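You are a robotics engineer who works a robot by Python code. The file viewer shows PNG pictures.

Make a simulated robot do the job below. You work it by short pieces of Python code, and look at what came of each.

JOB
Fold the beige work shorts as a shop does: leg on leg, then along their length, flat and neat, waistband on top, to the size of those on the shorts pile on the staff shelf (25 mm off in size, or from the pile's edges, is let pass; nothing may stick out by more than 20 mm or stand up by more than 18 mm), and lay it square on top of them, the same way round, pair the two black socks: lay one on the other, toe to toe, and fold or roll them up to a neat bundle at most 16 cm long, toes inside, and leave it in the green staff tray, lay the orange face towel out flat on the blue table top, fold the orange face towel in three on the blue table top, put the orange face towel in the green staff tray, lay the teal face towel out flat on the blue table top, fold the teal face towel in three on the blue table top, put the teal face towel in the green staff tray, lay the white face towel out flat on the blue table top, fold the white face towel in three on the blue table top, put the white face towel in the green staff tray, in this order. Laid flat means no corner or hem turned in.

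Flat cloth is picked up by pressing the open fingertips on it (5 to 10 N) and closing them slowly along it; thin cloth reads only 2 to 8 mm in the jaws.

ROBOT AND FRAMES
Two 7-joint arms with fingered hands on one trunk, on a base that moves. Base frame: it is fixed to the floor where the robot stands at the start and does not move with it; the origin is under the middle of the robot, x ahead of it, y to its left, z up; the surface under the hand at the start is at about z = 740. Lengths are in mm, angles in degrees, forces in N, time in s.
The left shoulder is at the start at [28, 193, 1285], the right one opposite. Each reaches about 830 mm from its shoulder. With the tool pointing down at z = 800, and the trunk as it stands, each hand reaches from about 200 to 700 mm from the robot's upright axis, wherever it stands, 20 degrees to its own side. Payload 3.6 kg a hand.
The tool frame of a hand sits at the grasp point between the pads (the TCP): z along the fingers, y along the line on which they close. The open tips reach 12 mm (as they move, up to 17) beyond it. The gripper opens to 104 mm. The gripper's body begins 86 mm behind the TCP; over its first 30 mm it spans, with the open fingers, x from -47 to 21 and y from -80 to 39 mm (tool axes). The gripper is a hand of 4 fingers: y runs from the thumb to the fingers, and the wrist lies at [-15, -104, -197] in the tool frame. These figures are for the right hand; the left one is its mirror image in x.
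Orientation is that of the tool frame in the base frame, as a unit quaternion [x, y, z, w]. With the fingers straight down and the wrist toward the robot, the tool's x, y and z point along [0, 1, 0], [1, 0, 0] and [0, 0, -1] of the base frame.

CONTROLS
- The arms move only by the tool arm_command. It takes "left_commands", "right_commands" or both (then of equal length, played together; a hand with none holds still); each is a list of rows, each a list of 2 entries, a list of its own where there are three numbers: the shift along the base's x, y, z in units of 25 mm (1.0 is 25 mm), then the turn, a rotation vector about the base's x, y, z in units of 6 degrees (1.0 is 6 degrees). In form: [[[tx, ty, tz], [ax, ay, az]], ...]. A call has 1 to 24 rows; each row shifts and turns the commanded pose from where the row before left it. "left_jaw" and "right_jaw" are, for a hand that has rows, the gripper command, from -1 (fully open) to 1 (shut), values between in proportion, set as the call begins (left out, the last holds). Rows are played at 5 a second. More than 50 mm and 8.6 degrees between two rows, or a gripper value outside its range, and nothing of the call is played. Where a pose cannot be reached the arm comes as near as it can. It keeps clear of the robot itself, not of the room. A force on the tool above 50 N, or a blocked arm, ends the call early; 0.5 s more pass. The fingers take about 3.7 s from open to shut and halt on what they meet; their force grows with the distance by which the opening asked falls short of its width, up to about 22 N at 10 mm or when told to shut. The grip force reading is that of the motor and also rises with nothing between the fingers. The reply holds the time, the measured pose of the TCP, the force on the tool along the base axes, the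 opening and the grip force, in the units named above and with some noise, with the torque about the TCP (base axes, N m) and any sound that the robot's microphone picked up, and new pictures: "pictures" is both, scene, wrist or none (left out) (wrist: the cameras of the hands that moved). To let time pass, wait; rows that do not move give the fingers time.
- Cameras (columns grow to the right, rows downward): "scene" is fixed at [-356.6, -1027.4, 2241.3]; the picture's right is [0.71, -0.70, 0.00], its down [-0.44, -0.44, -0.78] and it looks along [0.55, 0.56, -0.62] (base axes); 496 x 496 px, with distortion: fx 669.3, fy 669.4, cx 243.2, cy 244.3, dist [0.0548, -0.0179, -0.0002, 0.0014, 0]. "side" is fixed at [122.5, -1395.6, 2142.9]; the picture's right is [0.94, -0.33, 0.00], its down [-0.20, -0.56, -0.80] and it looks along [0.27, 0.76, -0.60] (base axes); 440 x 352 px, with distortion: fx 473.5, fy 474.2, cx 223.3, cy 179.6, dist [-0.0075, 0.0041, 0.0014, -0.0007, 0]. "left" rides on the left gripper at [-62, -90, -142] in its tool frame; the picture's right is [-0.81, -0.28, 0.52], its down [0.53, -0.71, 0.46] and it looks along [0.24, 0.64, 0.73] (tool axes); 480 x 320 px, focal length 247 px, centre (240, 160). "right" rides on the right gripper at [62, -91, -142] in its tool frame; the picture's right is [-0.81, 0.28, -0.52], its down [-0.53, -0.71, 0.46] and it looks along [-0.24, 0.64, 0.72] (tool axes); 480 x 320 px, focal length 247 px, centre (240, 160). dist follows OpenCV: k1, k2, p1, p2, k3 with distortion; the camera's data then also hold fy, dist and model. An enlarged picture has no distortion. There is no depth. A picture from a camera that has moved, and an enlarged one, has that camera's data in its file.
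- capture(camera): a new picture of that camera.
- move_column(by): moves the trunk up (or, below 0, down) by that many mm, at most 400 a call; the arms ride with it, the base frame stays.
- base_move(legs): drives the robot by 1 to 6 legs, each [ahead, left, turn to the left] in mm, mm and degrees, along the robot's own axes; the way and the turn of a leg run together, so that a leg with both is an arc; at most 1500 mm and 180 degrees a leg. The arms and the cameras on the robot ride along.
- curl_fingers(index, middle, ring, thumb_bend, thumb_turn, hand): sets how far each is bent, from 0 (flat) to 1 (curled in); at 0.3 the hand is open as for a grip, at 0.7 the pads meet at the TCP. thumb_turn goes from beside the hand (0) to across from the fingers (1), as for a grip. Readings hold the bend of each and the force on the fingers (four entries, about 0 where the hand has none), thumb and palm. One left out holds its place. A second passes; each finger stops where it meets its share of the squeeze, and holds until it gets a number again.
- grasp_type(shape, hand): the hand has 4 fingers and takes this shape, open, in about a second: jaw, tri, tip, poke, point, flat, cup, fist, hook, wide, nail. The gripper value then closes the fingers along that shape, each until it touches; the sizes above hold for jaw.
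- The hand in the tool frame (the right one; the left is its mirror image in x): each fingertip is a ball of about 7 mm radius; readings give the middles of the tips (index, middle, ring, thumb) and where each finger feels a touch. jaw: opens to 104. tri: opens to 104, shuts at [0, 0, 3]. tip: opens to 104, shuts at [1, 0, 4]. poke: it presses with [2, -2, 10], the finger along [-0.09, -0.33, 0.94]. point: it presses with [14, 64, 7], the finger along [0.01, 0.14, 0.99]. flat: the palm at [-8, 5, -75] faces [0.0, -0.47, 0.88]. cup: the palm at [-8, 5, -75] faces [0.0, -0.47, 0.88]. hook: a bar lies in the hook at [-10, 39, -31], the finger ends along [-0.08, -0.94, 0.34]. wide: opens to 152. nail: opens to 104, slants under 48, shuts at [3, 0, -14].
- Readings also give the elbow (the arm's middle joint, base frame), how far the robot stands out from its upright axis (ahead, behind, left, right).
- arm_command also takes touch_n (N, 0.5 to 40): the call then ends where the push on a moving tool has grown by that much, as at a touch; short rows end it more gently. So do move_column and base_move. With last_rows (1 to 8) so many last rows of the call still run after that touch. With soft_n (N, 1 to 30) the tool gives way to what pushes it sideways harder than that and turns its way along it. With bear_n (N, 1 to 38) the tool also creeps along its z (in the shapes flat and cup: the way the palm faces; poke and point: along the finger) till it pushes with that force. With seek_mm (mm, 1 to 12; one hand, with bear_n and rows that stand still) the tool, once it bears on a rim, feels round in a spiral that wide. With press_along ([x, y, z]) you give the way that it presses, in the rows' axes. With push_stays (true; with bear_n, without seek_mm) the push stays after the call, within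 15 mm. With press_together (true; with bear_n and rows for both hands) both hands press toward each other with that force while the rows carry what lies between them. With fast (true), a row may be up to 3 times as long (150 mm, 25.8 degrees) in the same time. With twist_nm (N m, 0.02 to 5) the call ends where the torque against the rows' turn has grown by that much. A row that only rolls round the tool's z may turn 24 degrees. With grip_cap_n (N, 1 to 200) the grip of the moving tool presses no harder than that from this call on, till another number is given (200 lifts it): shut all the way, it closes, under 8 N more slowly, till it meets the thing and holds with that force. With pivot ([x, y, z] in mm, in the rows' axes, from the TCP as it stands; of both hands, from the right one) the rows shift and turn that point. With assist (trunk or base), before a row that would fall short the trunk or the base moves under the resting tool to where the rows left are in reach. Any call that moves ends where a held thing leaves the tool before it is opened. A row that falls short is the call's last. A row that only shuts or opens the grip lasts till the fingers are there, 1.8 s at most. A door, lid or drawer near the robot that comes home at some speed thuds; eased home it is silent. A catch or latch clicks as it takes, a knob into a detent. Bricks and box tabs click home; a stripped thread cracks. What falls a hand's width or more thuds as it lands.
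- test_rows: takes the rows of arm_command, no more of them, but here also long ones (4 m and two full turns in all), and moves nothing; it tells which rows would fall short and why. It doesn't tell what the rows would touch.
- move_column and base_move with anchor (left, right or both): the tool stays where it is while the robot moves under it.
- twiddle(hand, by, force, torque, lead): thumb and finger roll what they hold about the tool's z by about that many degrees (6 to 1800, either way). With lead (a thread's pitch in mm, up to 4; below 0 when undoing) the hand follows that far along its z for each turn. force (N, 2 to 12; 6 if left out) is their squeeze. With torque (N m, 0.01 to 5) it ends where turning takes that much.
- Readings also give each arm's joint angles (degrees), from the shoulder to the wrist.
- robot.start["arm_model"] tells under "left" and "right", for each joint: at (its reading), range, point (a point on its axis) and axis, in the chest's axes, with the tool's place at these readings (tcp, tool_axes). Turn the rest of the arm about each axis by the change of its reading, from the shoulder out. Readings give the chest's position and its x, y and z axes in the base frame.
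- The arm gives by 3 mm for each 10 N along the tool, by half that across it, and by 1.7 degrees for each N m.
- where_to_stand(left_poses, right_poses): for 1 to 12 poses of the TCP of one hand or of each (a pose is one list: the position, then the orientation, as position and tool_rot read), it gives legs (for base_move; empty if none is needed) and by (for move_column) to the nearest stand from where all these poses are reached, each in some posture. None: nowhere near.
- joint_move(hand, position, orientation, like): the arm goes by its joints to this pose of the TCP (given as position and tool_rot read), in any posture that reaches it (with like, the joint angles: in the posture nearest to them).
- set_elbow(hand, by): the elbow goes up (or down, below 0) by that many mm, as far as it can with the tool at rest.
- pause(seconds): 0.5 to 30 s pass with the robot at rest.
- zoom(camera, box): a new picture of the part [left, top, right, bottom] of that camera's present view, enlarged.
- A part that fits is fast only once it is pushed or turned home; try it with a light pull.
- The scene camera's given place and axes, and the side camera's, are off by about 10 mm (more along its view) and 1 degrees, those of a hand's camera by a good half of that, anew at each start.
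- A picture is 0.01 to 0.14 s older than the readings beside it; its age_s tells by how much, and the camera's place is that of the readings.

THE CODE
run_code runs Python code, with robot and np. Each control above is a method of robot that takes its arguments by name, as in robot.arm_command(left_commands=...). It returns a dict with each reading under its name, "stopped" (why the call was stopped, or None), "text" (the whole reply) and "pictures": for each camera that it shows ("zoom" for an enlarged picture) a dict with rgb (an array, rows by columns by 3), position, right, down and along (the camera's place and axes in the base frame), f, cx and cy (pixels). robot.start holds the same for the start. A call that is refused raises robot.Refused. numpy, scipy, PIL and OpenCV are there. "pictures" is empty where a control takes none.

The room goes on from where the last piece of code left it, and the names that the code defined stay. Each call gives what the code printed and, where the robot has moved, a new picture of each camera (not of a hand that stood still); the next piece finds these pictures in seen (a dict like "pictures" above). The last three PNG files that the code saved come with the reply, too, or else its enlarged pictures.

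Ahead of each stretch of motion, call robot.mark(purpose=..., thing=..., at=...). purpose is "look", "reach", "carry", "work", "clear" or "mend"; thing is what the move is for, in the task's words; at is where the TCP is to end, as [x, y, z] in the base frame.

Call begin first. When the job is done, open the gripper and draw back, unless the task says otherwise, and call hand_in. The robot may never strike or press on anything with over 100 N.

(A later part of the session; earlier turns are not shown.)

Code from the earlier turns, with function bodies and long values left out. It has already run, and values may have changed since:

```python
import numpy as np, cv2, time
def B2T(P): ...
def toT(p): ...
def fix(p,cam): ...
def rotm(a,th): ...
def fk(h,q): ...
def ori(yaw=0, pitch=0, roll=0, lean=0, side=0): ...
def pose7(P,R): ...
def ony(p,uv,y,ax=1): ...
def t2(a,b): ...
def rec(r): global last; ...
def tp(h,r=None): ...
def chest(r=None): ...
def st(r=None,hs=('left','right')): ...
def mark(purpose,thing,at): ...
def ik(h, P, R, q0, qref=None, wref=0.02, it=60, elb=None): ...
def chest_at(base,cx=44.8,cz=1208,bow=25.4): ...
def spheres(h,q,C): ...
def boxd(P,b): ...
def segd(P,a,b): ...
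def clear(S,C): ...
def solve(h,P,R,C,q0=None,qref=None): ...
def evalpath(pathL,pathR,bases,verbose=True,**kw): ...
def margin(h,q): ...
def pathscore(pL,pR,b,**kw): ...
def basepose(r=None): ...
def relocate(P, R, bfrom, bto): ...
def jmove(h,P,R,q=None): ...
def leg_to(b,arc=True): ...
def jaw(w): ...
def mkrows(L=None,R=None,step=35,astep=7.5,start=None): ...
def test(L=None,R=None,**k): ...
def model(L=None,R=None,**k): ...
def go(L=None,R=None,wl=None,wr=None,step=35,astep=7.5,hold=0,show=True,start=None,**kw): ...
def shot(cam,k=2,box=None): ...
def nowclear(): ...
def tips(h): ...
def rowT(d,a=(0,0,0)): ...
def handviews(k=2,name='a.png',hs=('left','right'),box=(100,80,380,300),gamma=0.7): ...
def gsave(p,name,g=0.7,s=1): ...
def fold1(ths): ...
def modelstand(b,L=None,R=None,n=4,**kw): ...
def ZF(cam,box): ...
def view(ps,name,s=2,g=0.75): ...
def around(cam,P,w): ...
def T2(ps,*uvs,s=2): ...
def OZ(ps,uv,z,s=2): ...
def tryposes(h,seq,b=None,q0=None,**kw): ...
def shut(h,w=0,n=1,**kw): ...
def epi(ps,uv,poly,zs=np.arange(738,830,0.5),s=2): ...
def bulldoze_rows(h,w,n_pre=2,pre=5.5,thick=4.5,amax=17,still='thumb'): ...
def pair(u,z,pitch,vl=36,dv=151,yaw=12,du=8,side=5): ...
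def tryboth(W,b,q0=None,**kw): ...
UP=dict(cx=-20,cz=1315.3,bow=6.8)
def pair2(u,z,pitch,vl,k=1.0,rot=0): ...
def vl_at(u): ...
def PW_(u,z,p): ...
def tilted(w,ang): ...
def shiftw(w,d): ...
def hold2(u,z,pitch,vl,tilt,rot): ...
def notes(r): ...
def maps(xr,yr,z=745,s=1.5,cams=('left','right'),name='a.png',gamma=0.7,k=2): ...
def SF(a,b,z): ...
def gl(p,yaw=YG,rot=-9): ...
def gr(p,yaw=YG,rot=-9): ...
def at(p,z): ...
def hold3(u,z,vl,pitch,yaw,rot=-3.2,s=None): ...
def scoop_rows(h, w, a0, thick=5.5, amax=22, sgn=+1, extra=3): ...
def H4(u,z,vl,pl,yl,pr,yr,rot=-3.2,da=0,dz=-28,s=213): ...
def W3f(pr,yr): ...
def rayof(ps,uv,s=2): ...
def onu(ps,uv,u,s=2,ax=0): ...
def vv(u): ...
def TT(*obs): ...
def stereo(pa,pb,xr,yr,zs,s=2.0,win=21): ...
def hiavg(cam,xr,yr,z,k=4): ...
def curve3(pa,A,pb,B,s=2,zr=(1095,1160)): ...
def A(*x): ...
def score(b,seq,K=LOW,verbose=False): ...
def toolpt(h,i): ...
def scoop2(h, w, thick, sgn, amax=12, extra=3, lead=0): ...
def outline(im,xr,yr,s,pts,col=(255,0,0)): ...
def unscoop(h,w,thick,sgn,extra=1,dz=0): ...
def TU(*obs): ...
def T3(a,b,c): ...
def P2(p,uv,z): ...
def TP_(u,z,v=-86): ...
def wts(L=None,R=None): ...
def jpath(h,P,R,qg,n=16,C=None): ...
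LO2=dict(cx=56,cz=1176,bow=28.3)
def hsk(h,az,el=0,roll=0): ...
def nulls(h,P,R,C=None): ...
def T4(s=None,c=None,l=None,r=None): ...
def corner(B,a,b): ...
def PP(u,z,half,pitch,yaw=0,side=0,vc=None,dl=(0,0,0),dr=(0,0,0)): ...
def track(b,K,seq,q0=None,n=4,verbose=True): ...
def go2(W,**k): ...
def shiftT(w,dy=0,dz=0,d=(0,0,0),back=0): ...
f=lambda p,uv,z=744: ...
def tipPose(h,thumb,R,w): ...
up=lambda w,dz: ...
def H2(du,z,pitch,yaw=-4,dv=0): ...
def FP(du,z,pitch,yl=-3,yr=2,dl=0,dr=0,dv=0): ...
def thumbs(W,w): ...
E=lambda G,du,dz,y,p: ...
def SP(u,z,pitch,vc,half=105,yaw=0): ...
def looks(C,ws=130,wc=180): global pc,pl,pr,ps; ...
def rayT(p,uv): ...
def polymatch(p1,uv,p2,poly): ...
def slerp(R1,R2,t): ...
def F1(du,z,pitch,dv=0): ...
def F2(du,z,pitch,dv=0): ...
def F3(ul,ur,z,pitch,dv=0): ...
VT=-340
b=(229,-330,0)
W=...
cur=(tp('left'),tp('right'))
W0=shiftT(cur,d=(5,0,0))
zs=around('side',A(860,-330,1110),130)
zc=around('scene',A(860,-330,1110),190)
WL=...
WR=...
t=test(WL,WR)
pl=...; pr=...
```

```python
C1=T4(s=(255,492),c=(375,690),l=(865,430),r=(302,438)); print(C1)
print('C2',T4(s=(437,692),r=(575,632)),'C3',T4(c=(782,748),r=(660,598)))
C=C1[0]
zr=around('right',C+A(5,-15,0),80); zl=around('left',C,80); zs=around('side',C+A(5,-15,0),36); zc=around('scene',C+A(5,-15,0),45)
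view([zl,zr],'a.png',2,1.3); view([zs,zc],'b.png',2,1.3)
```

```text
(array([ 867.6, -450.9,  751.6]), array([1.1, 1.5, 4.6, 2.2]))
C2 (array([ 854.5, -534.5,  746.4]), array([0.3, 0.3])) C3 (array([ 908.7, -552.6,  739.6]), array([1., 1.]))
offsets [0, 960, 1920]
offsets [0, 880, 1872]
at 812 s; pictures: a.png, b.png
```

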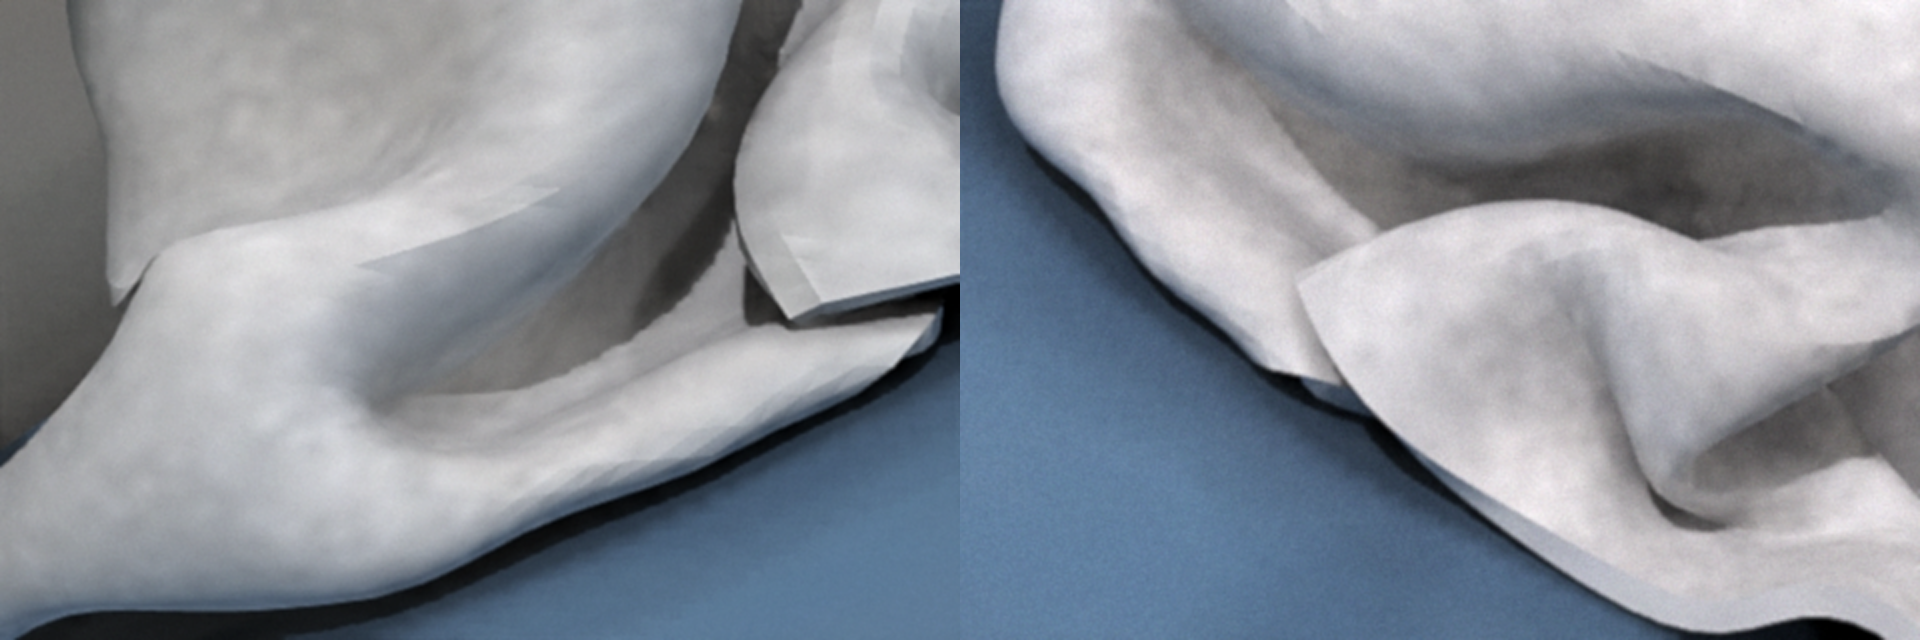

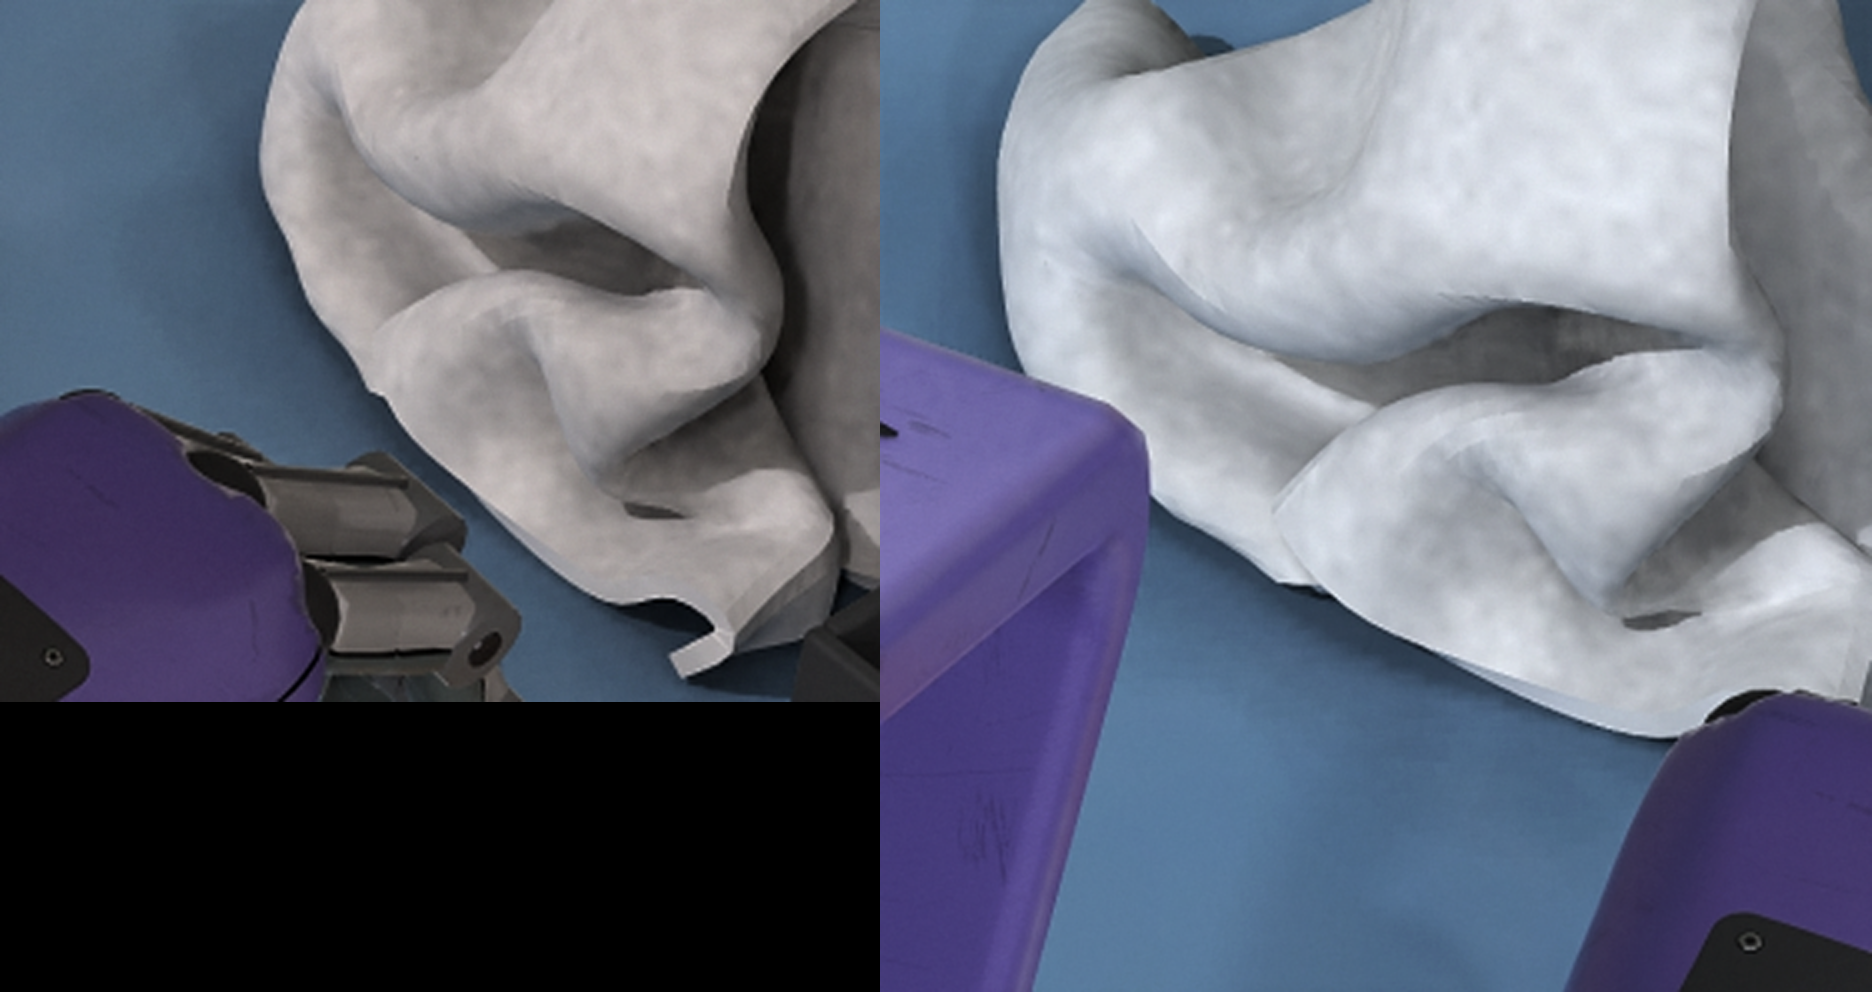

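```python
print('tip',TT((zr,(337,277)),(zs,(370,340)),(zc,(395,510)),(zl,(822,300))))
h1=[(337,277),(360,335),(400,395),(450,455),(540,525),(640,590),(730,632),(800,628),(870,617)]
print('hem1',np.round([polymatch(zc,uv,zr,h1) for uv in [(420,570),(470,612),(560,655),(660,700),(760,735)]]))
h2=[(337,277),(415,235),(500,207),(580,199),(660,210),(740,240)]
print('hem2',np.round([polymatch(zc,uv,zr,h2) for uv in [(440,455),(500,408),(560,388),(620,382)]]))
print('lobe end',TT((zr,(305,368)),(zs,(372,390)),(zc,(402,582))),TT((zr,(385,384)),(zc,(438,584))))
print('bump',TT((zr,(715,485)),(zs,(600,478)),(zc,(735,600))),TT((zr,(615,255)),(zs,(515,318)),(zc,(590,455))))
```

```text
tip (array([ 865.1, -451.2,  752.9]), array([1.8, 2.3, 0.8, 3.6]))
hem1 [[ 859. -458.  748.]
 [ 858. -467.  744.]
 [ 862. -479.  738.]
 [ 861. -495.  737.]
 [ 860. -510.  738.]]
hem2 [[ 868. -456.  763.]
 [ 877. -462.  766.]
 [ 881. -469.  770.]
 [ 884. -477.  773.]]
lobe end (array([ 866.7, -452.5,  737.6]), array([1.2, 0.1, 1.2])) (array([ 862.2, -460.6,  743.8]), array([0.4, 0.4]))
bump (array([ 873. , -499.3,  749.2]), array([0.7, 0.9, 1. ])) (array([ 872.7, -475.6,  768.9]), array([1. , 0.5, 1.4]))
at 812 s; pictures: none, as the robot has not moved
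```

```python
st()
looks(A(880,-465,760),90,120)
```

```text
t 812.3 stopped None | base [ 230.1 -331.5] 0.1 chest [ 283.6 -329.7 1176.7] bow 28.2 [-401.0, 135.0]
  left [ 667.9 -119.8  861.3] y [0.8, -0.11, 0.59] z [0.58, -0.08, -0.81] F [1.1 1.2 0.1] w 38.2 gf 0.1 ff [0.0, 0.0, 0.1, 0.1, 0.0, 0.0] 
     el [196.5  -3.6 903. ] q [1.0, 25.2, 1.7, 136.9, 7.5, -34.7, 16.5]
  right [ 672.5 -585.2  871.5] y [0.83, -0.0, 0.56] z [0.56, 0.01, -0.83] F [0.9 1.1 0.8] w 38.6 gf 0.0 ff [0.0, 0.0, 0.0, 0.0, 0.0, 0.1] 
     el [ 200.8 -642.8  896. ] q [1.9, 21.8, 9.2, 138.2, 9.5, -41.8, 16.1]
offsets [0, 880, 1872]
offsets [0, 960, 1920]
at 812 s; pictures: b.png, a.png
```

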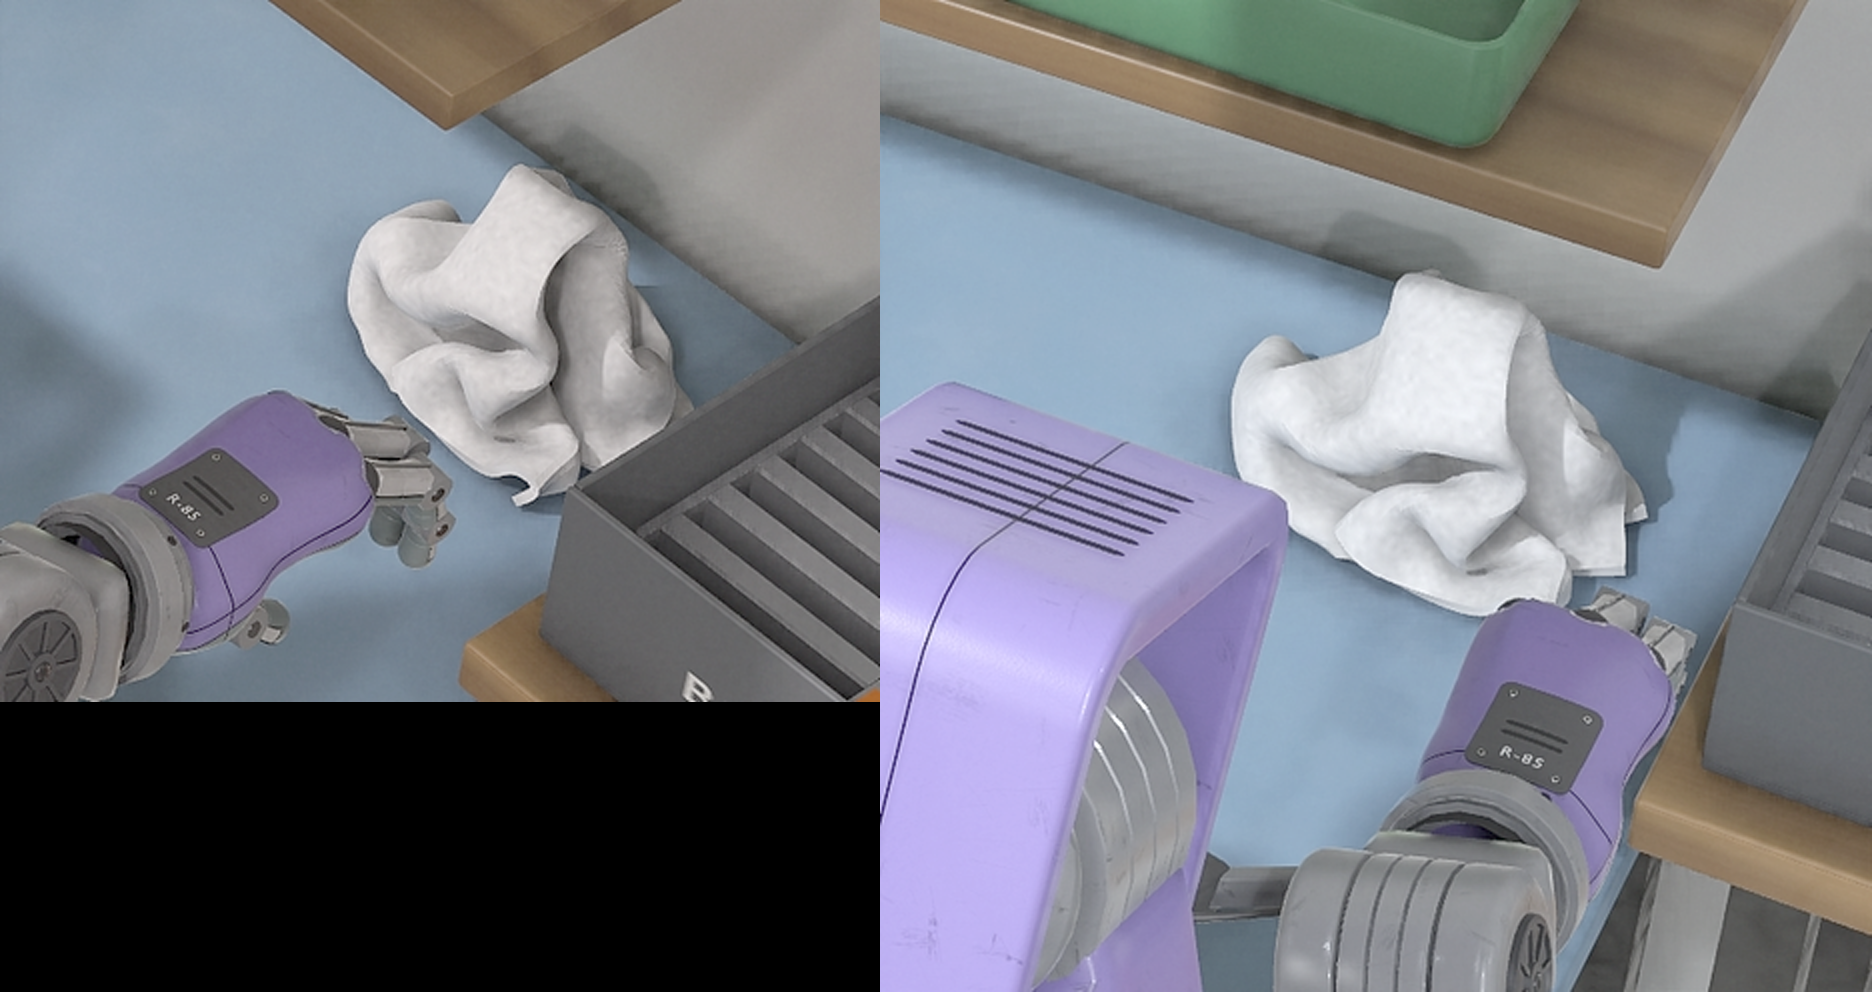

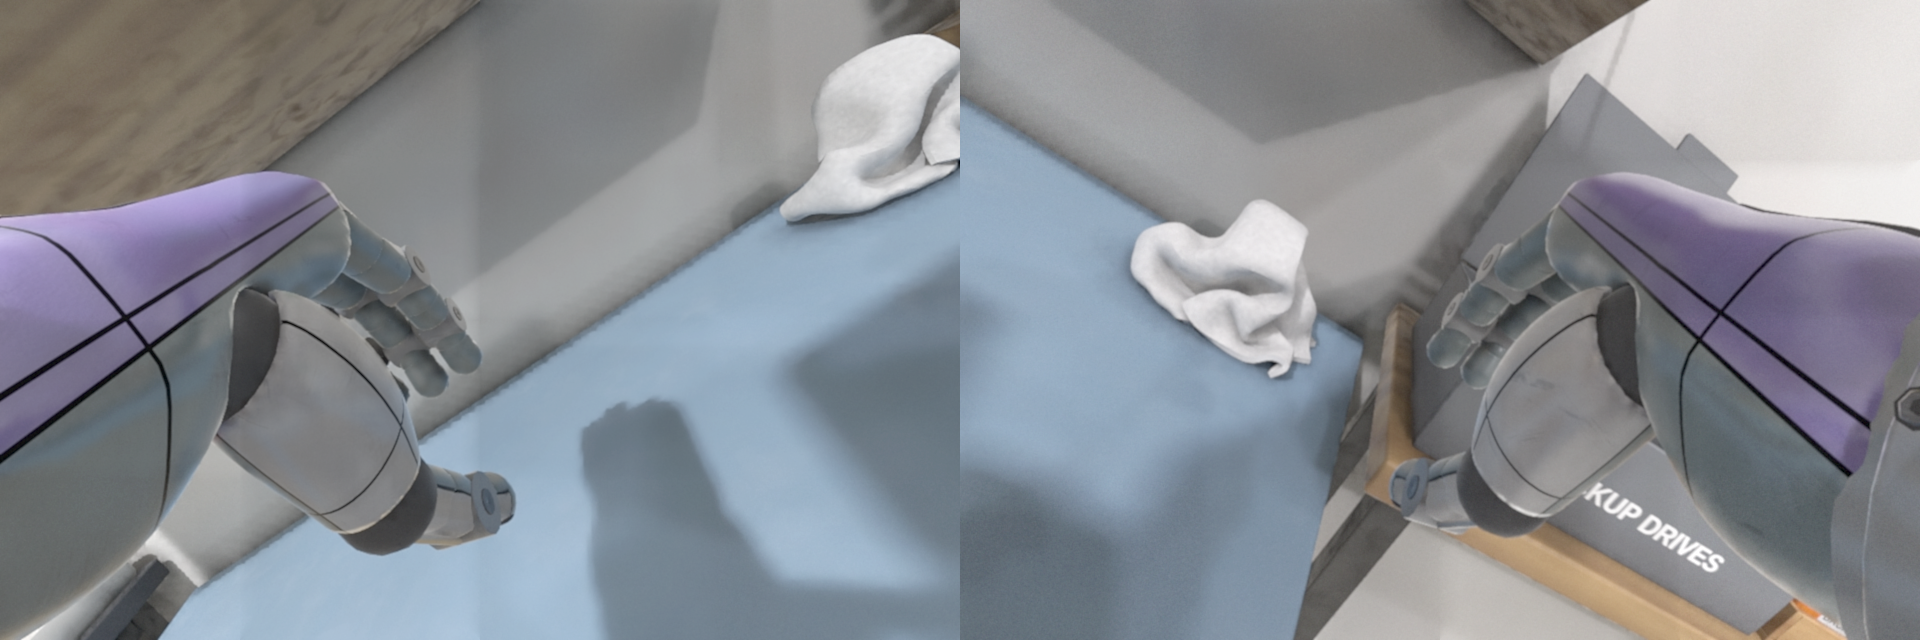

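```python
C1=A(868,-465,756)
zr=around('right',C1,110); zs=around('side',C1,50); zc=around('scene',C1,60)
view([zr,zc],'a.png',2,0.9); view([zs],'b.png',2,0.9)
b=[230,-331.5,0]
for yaw,pitch in [(-25,30),(-15,30),(-25,20),(-10,25),(-35,25),(-35,35)]:
    print(yaw,pitch,score(b,[((A(870,-467,760),ori(yaw,pitch=pitch)),tp('right'))],LO2,True))
```

```text
offsets [0, 960, 1952]
offsets [0, 880]
l e0 [63, -3, -51, 61, -18, -28, 47] ('table', 7, 55) b137 | r e0 [0, 45, -1, 139, -11, -42, 53] ('shelf', 7, 133) b113 | arms 105
-25 30 {'e': 0, 'env': 55, 'body': 113, 'jm': 5, 'arms': 105}
l e0 [62, -7, -51, 59, -33, -37, 62] ('table', 7, 55) b131 | r e0 [0, 45, -1, 139, -11, -42, 53] ('shelf', 7, 133) b113 | arms 82
-15 30 {'e': 0, 'env': 55, 'body': 113, 'jm': 5, 'arms': 82}
l e0 [69, -4, -54, 59, -1, -37, 37] ('table', 7, 68) b128 | r e0 [0, 45, -1, 139, -11, -42, 53] ('shelf', 7, 133) b113 | arms 93
-25 20 {'e': 0, 'env': 68, 'body': 113, 'jm': 5, 'arms': 93}
l e0 [65, -10, -52, 57, -28, -45, 61] ('table', 7, 62) b124 | r e0 [0, 45, -1, 139, -11, -42, 53] ('shelf', 7, 133) b113 | arms 67
-10 25 {'e': 0, 'env': 62, 'body': 113, 'jm': 5, 'arms': 67}
l e0 [71, 2, -60, 59, 11, -25, 30] ('table', 7, 62) b135 | r e0 [0, 45, -1, 139, -11, -42, 53] ('shelf', 7, 133) b113 | arms 123
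-35 25 {'e': 0, 'env': 62, 'body': 113, 'jm': 5, 'arms': 123}
l e0 [65, 1, -54, 59, -9, -14, 40] ('table', 7, 47) b142 | r e0 [0, 45, -1, 139, -11, -42, 53] ('shelf', 7, 133) b113 | arms 138
-35 35 {'e': 0, 'env': 47, 'body': 113, 'jm': 5, 'arms': 138}
at 812 s; pictures: a.png, b.png
```

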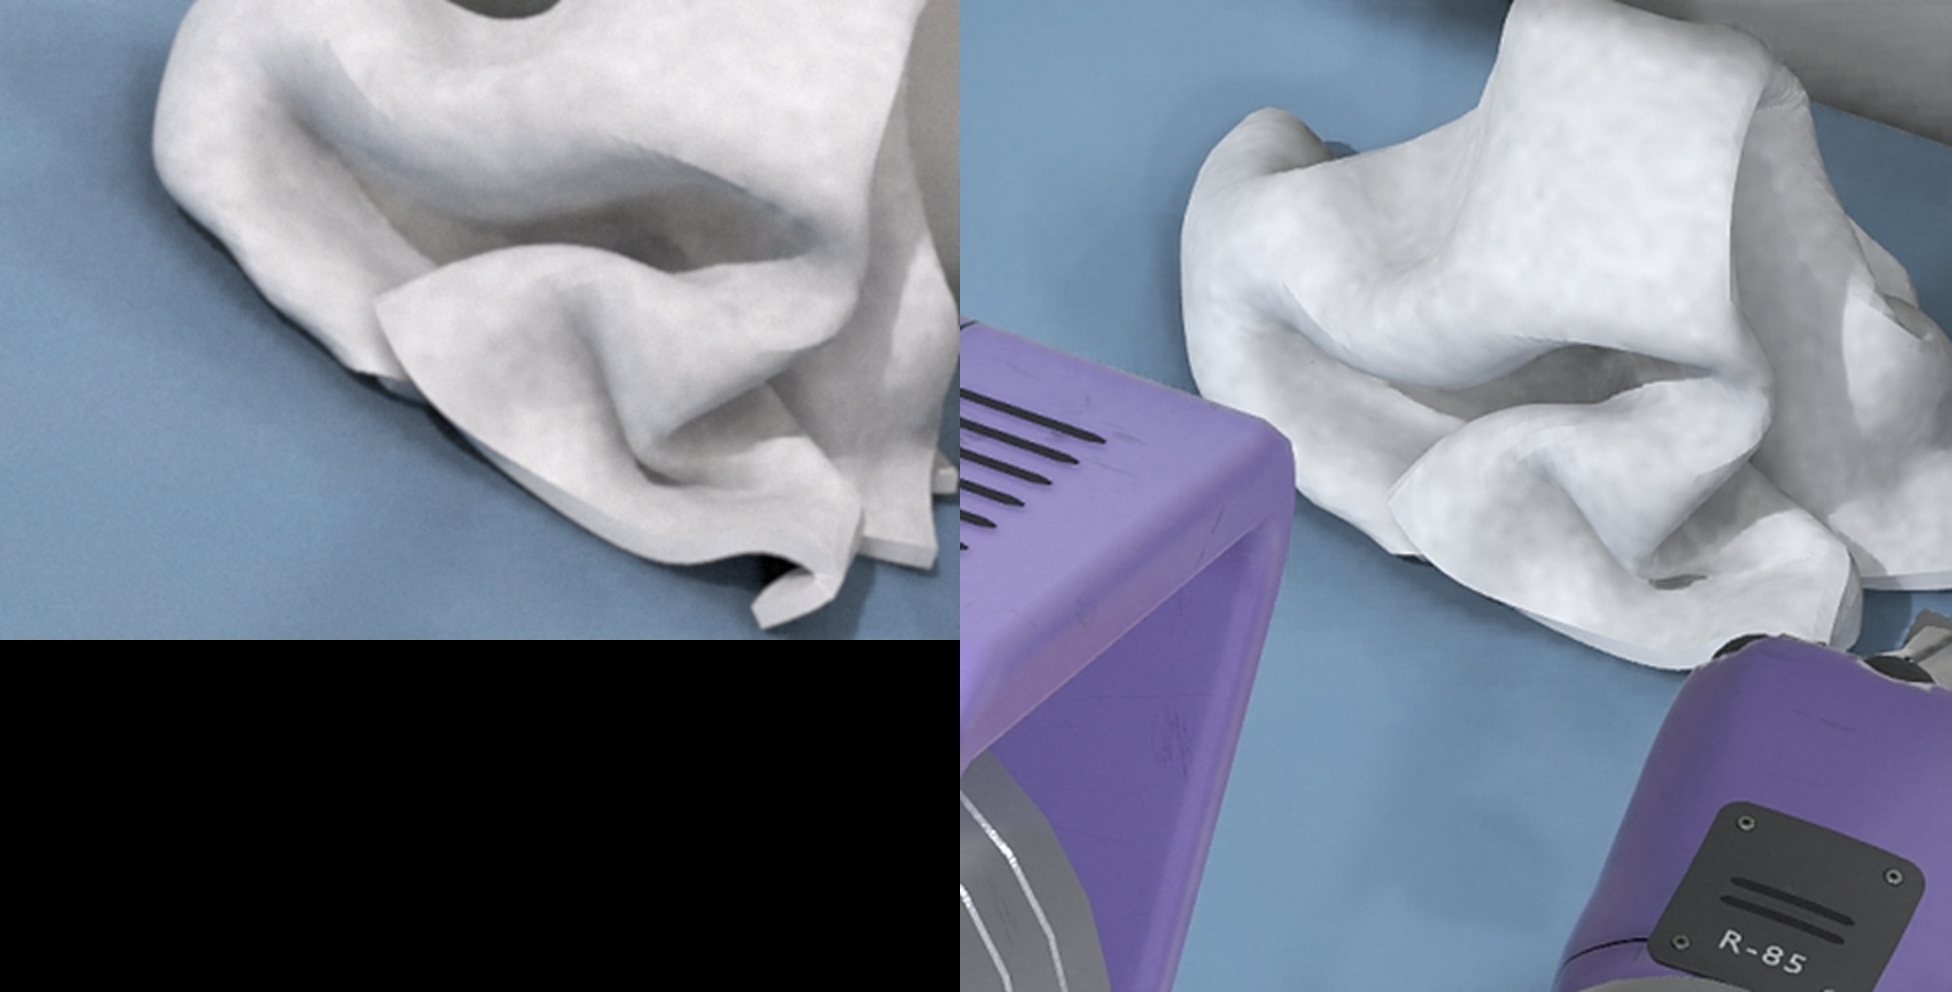

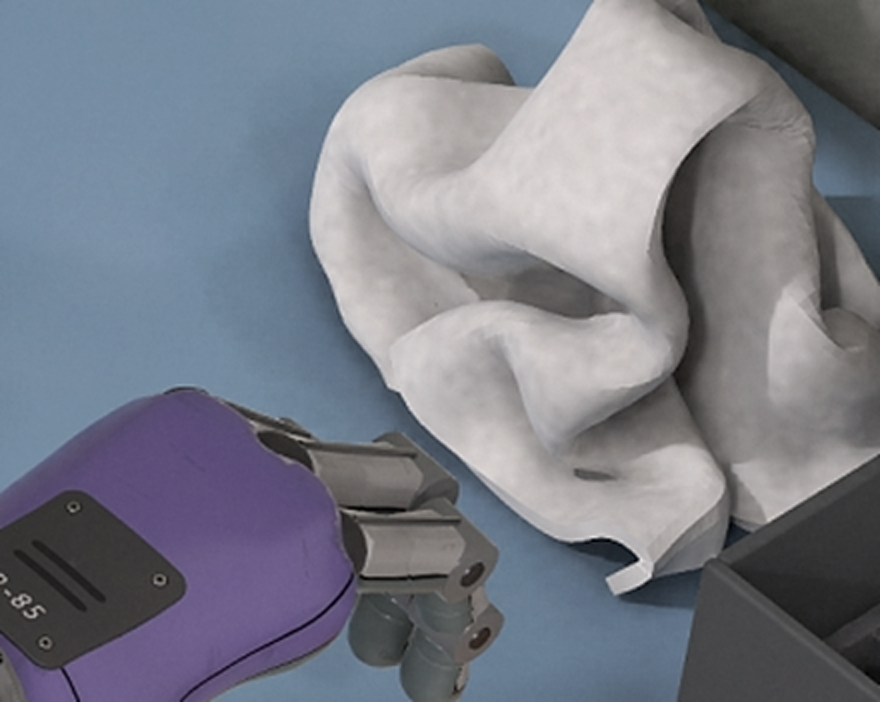

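```python
print([j['range'] for j in robot.start['arm_model']['left']['joints']] if 'joints' in robot.start['arm_model']['left'] else robot.start['arm_model']['left'])
for yaw,pitch,side in [(-10,10,0),(-10,10,-12),(0,10,-12),(-5,5,-15),(-15,10,-15),(0,15,-20),(5,10,-25)]:
    print(yaw,pitch,side,end=' ');score(b,[((A(872,-464,762),ori(yaw,pitch=pitch,side=side)),None)],LO2,True)
```

```text
{'at': [16.38, 132.08, 57.09, 134.49, 123.67, -76.04, 71.8], 'range': [[-66.0, 170.0], [-23.0, 147.0], [-147.0, 147.0], [2.0, 144.0], [-164.0, 164.0], [-115.0, 115.0], [-172.0, 172.0]], 'point': [[20.0, 124.6, 0.0], [20.0, 192.6, 0.0], [2.3, 262.1, 60.2], [-28.9, 407.8, 222.5], [9.1, 326.8, 259.1], [83.4, 146.3, 275.8], [126.0, 146.3, 241.1]], 'axis': [[0.0, -1.0, 0.0], [0.9594, 0.0, 0.282], [0.189, -0.7422, -0.643], [0.9192, 0.3641, -0.1501], [-0.379, 0.9215, -0.0852], [-0.5989, -0.3144, -0.7365], [-0.7761, 0.0009, 0.6307]], 'slides': [False, False, False, False, False, False, False], 'tcp': [232.1, 131.1, 109.4], 'tool_axes': [[-0.0007, 1.0, -0.0022], [0.9707, 0.0012, 0.2403], [0.2403, -0.002, -0.9707]]}
-10 10 0 l e0 [73, -13, -49, 50, -6, -53, 46] ('shelf', 4, 53) b108 | 
-10 10 -12 l e0 [69, -8, -47, 56, 0, -46, 47] ('shelf', 4, 68) b121 | 
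0 10 -12 l e0 [69, -12, -45, 53, -9, -52, 59] ('shelf', 4, 65) b114 | 
-5 5 -15 l e0 [71, -10, -44, 53, 4, -49, 48] ('shelf', 4, 55) b116 | 
-15 10 -15 l e0 [69, -5, -48, 57, 7, -40, 42] ('table', 7, 71) b126 | 
0 15 -20 l e0 [64, -9, -43, 59, -14, -44, 64] ('table', 7, 66) b126 | 
5 10 -25 l e0 [66, -10, -41, 57, -6, -47, 64] ('table', 7, 69) b123 |
at 812 s; pictures: none, as the robot has not moved
```

```python
Lp=[(A(760,-330,835),ori(-14,pitch=32)),(A(825,-440,805),ori(-12,pitch=26,side=-4)),(A(852,-460,790),ori(-8,pitch=20,side=-6))]
Lg=(A(872,-464,762),ori(-8,pitch=11,side=-6))
track(b,LO2,[(tp('left'),None)]+[(w,None) for w in Lp]+[(Lg,None)])
t=test(L=Lp+[Lg])
C=chest_at(b,**LO2); q,e=solve('left',*Lg,C,np.array([69,-8,-47,56,0,-46,47.]),np.array([69,-8,-47,56,0,-46,47.])); S=spheres('left',q,C); print(np.round(np.c_[S[0],S[1]]))
```

```text
[0, 25, 2, 137, 8, -34, 17] e0 table10:120 b78 | [0, 25, 2, 137, 8, -34, 17] e0 table10:120 b78
[27, -2, -24, 115, -14, -46, 11] e0 table2:64 b58 | [27, -2, -24, 115, -14, -46, 11] e0 table2:64 b58
[42, -17, -26, 85, -27, -43, 24] e0 table10:75 b83 | [42, -17, -26, 85, -27, -43, 24] e0 table10:75 b83
[54, -16, -31, 70, -26, -48, 38] e0 table9:59 b117 | [54, -16, -31, 70, -26, -48, 38] e0 table9:59 b117
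[66, -16, -35, 53, -15, -49, 40] e0 table9:29 b112 | [66, -16, -35, 53, -15, -49, 40] e0 table9:29 b112
test 13 every row is in reach
left fingertips at the last pose, as now bent (base frame): [[997.0, -191.0, 763.0], [994.0, -174.0, 761.0], [991.0, -158.0, 763.0], [943.0, -194.0, 752.0]]
[[ 401. -175. 1072.   58.]
 [ 456. -195. 1019.   58.]
 [ 521. -219.  955.   58.]
 [ 575. -267.  949.   55.]
 [ 645. -331.  941.   75.]
 [ 735. -412.  931.   52.]
 [ 776. -421.  895.   42.]
 [ 819. -434.  861.   42.]
 [ 864. -443.  835.   38.]
 [ 891. -451.  800.   30.]
 [ 817. -451.  811.   22.]
 [ 748. -496.  888.   26.]]
at 812 s; pictures: scene, side
```

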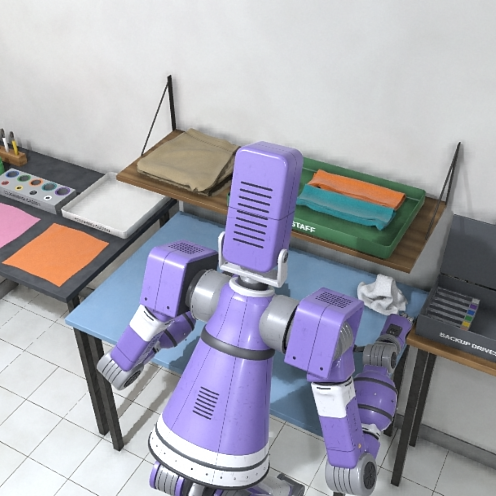

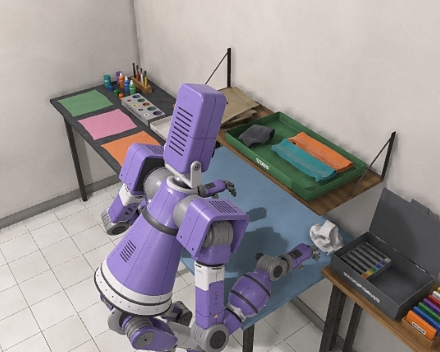

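```python
mark('reach','white face towel',Lg[0])
r=go(L=Lp,wl=34,step=[42,35,22])
zl=around('left',C1,170); zr=around('right',C1,130); zc=around('scene',C1,70); zs=around('side',C1,60)
view([zl,zr],'a.png',2,0.9); view([zs,zc],'b.png',2,0.9); print(np.round(tips('left'),1))
```

```text
t 815.1 stopped None | base [ 230.  -331.4] 0.1 chest [ 283.3 -329.5 1176.4] bow 28.2 [-401.0, 135.0]
  left [ 851.7 -459.7  789.7] y [0.93, -0.09, 0.35] z [0.33, -0.14, -0.93] F [0.8 0.5 0.2] w 35.3 gf 0.0 ff [0.0, 0.0, 0.1, 0.0, 0.0, 0.0] 
     el [ 499.2 -190.3  930. ] q [64.8, -5.7, -52.8, 68.9, -16.4, -53.7, 58.4]
offsets [0, 960, 1920]
offsets [0, 880, 1872]
[[ 874.5 -468.3  795. ]
 [ 876.9 -451.6  793. ]
 [ 877.9 -435.5  794.7]
 [ 829.5 -457.   778.4]]
at 815 s; pictures: scene, left, side, a.png, b.png
```

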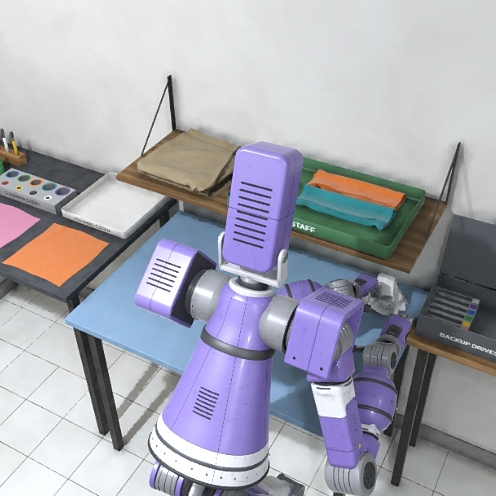

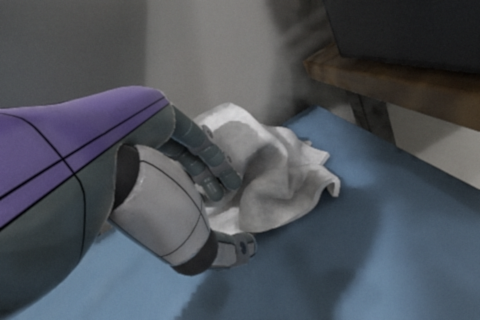

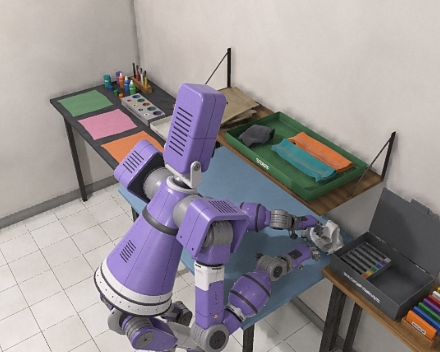

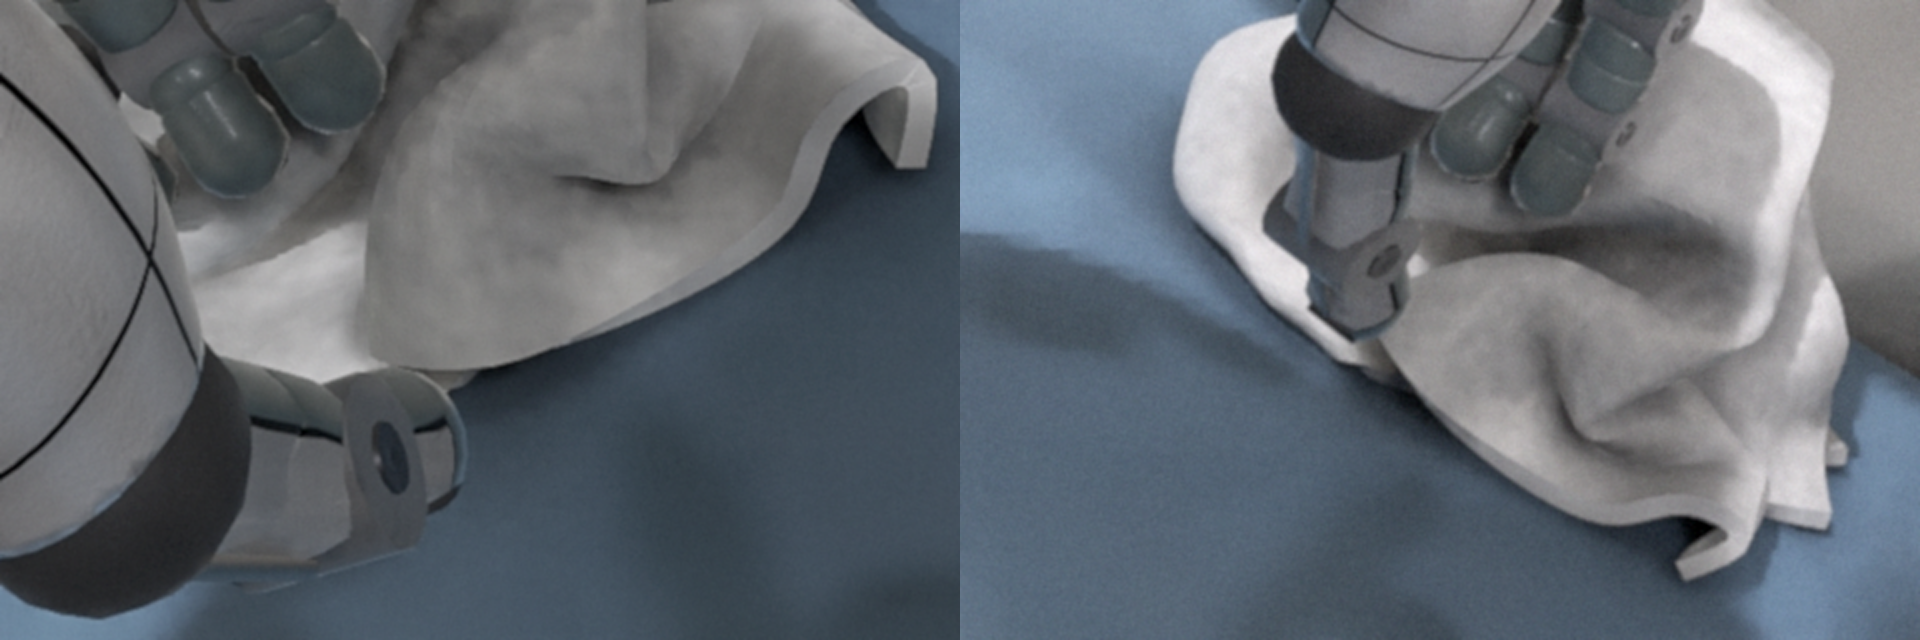

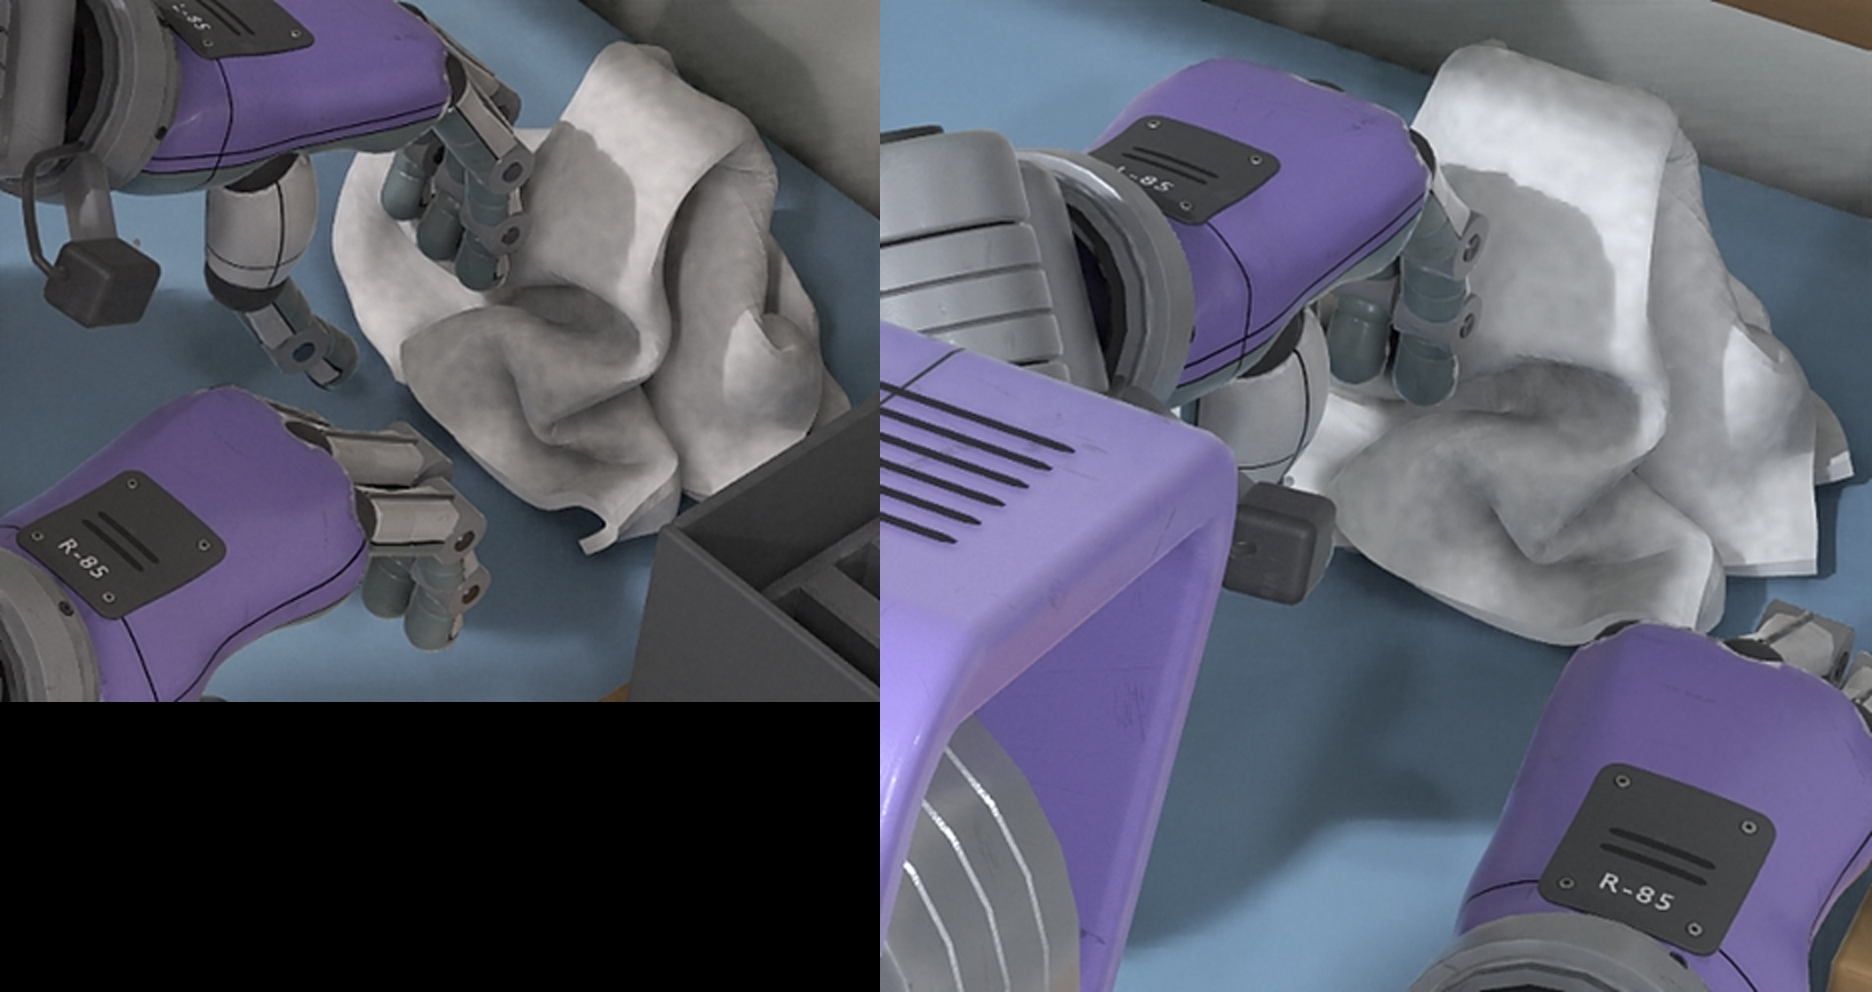

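```python
print('index',TT((zl,(333,82)),(zr,(588,178)),(zs,(478,270)),(zc,(542,378))))
print('middle',TT((zl,(238,148)),(zr,(512,145)),(zs,(438,240)),(zc,(476,362))))
print('tip',TT((zl,(368,350)),(zs,(402,347)),(zc,(452,495))))
h2r=[(440,280),(470,268),(500,258),(540,253),(580,256),(620,272),(660,295)]
h2s=[(402,347),(420,328),(445,315),(470,307),(495,305),(520,309),(545,318)]
for uv in [(364,290),(367,230),(378,180),(400,135),(440,85),(480,55)]:
    print(uv,np.round(polymatch(zl,uv,zr,h2r)),np.round(polymatch(zl,uv,zs,h2s)))
h1r=[(425,345),(455,395),(500,430),(560,475),(620,512),(660,525)]
for uv in [(420,367),(480,368),(540,350),(600,333)]:
    print('h1',uv,np.round(polymatch(zl,uv,zr,h1r)))
print('dome lip',[np.round(polymatch(zr,uv,zs,[(470,292),(500,290),(540,286),(580,285),(610,295),(635,320)])).tolist() for uv in [(520,232),(600,222),(660,208),(720,208)]])
```

```text
index (array([ 871.8, -468.4,  794.5]), array([6.2, 2.3, 2.7, 2.6]))
middle (array([ 871.9, -453. ,  793.1]), array([6.6, 2.8, 1.8, 3. ]))
tip (array([ 863. , -453.7,  759.9]), array([6.7, 3.8, 2.9]))
(364, 290) [ 906. -445.  740.] [ 920. -441.  729.]
(367, 230) [ 925. -447.  737.] [ 903. -453.  751.]
(378, 180) [ 925. -454.  746.] [ 891. -463.  767.]
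(400, 135) [ 926. -462.  751.] [ 880. -471.  780.]
(440, 85) [ 932. -473.  752.] [ 868. -480.  792.]
(480, 55) [ 935. -482.  751.] [ 860. -487.  800.]
h1 (420, 367) [ 889. -451.  735.]
h1 (480, 368) [ 879. -458.  738.]
h1 (540, 350) [ 883. -467.  730.]
h1 (600, 333) [ 879. -477.  731.]
dome lip [[883.0, -460.0, 770.0], [873.0, -473.0, 786.0], [862.0, -482.0, 799.0], [871.0, -491.0, 802.0]]
at 815 s; pictures: none, as the robot has not moved
```

```python
Lg=(A(874,-467,764),ori(-3,pitch=13,side=-8))
r=go(L=[(A(868,-464,784),ori(-5,pitch=17,side=-7)),(A(873,-466,776),ori(-4,pitch=15,side=-8)),Lg],step=[12,8,6])
zl=around('left',C1,170); zr=around('right',C1,130); zc=around('scene',C1,70); zs=around('side',C1,50)
view([zl,zr],'a.png',2,0.8); view([zs,zc],'b.png',2,0.8); print(np.round(tips('left'),1))
```

```text
t 816.6 stopped None | base [ 230.  -331.4] 0.1 chest [ 283.3 -329.7 1177. ] bow 28.2 [-401.0, 135.0]
  left [ 874.1 -467.5  764.8] y [0.97, -0.02, 0.23] z [0.23, -0.15, -0.96] F [-0.   0.2  1.4] w 35.5 gf 0.1 ff [0.1, 0.0, 0.1, 0.0, 0.0, 0.0] 
     el [ 530.8 -213.5  970. ] q [74.7, -9.8, -59.0, 50.9, -5.8, -50.7, 66.3]
offsets [0, 960, 1920]
offsets [0, 880, 1872]
[[ 897.9 -474.4  767.4]
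 [ 898.9 -457.6  764.7]
 [ 898.9 -441.4  765.9]
 [ 850.5 -466.7  756.3]]
at 817 s; pictures: scene, left, side, a.png, b.png
```

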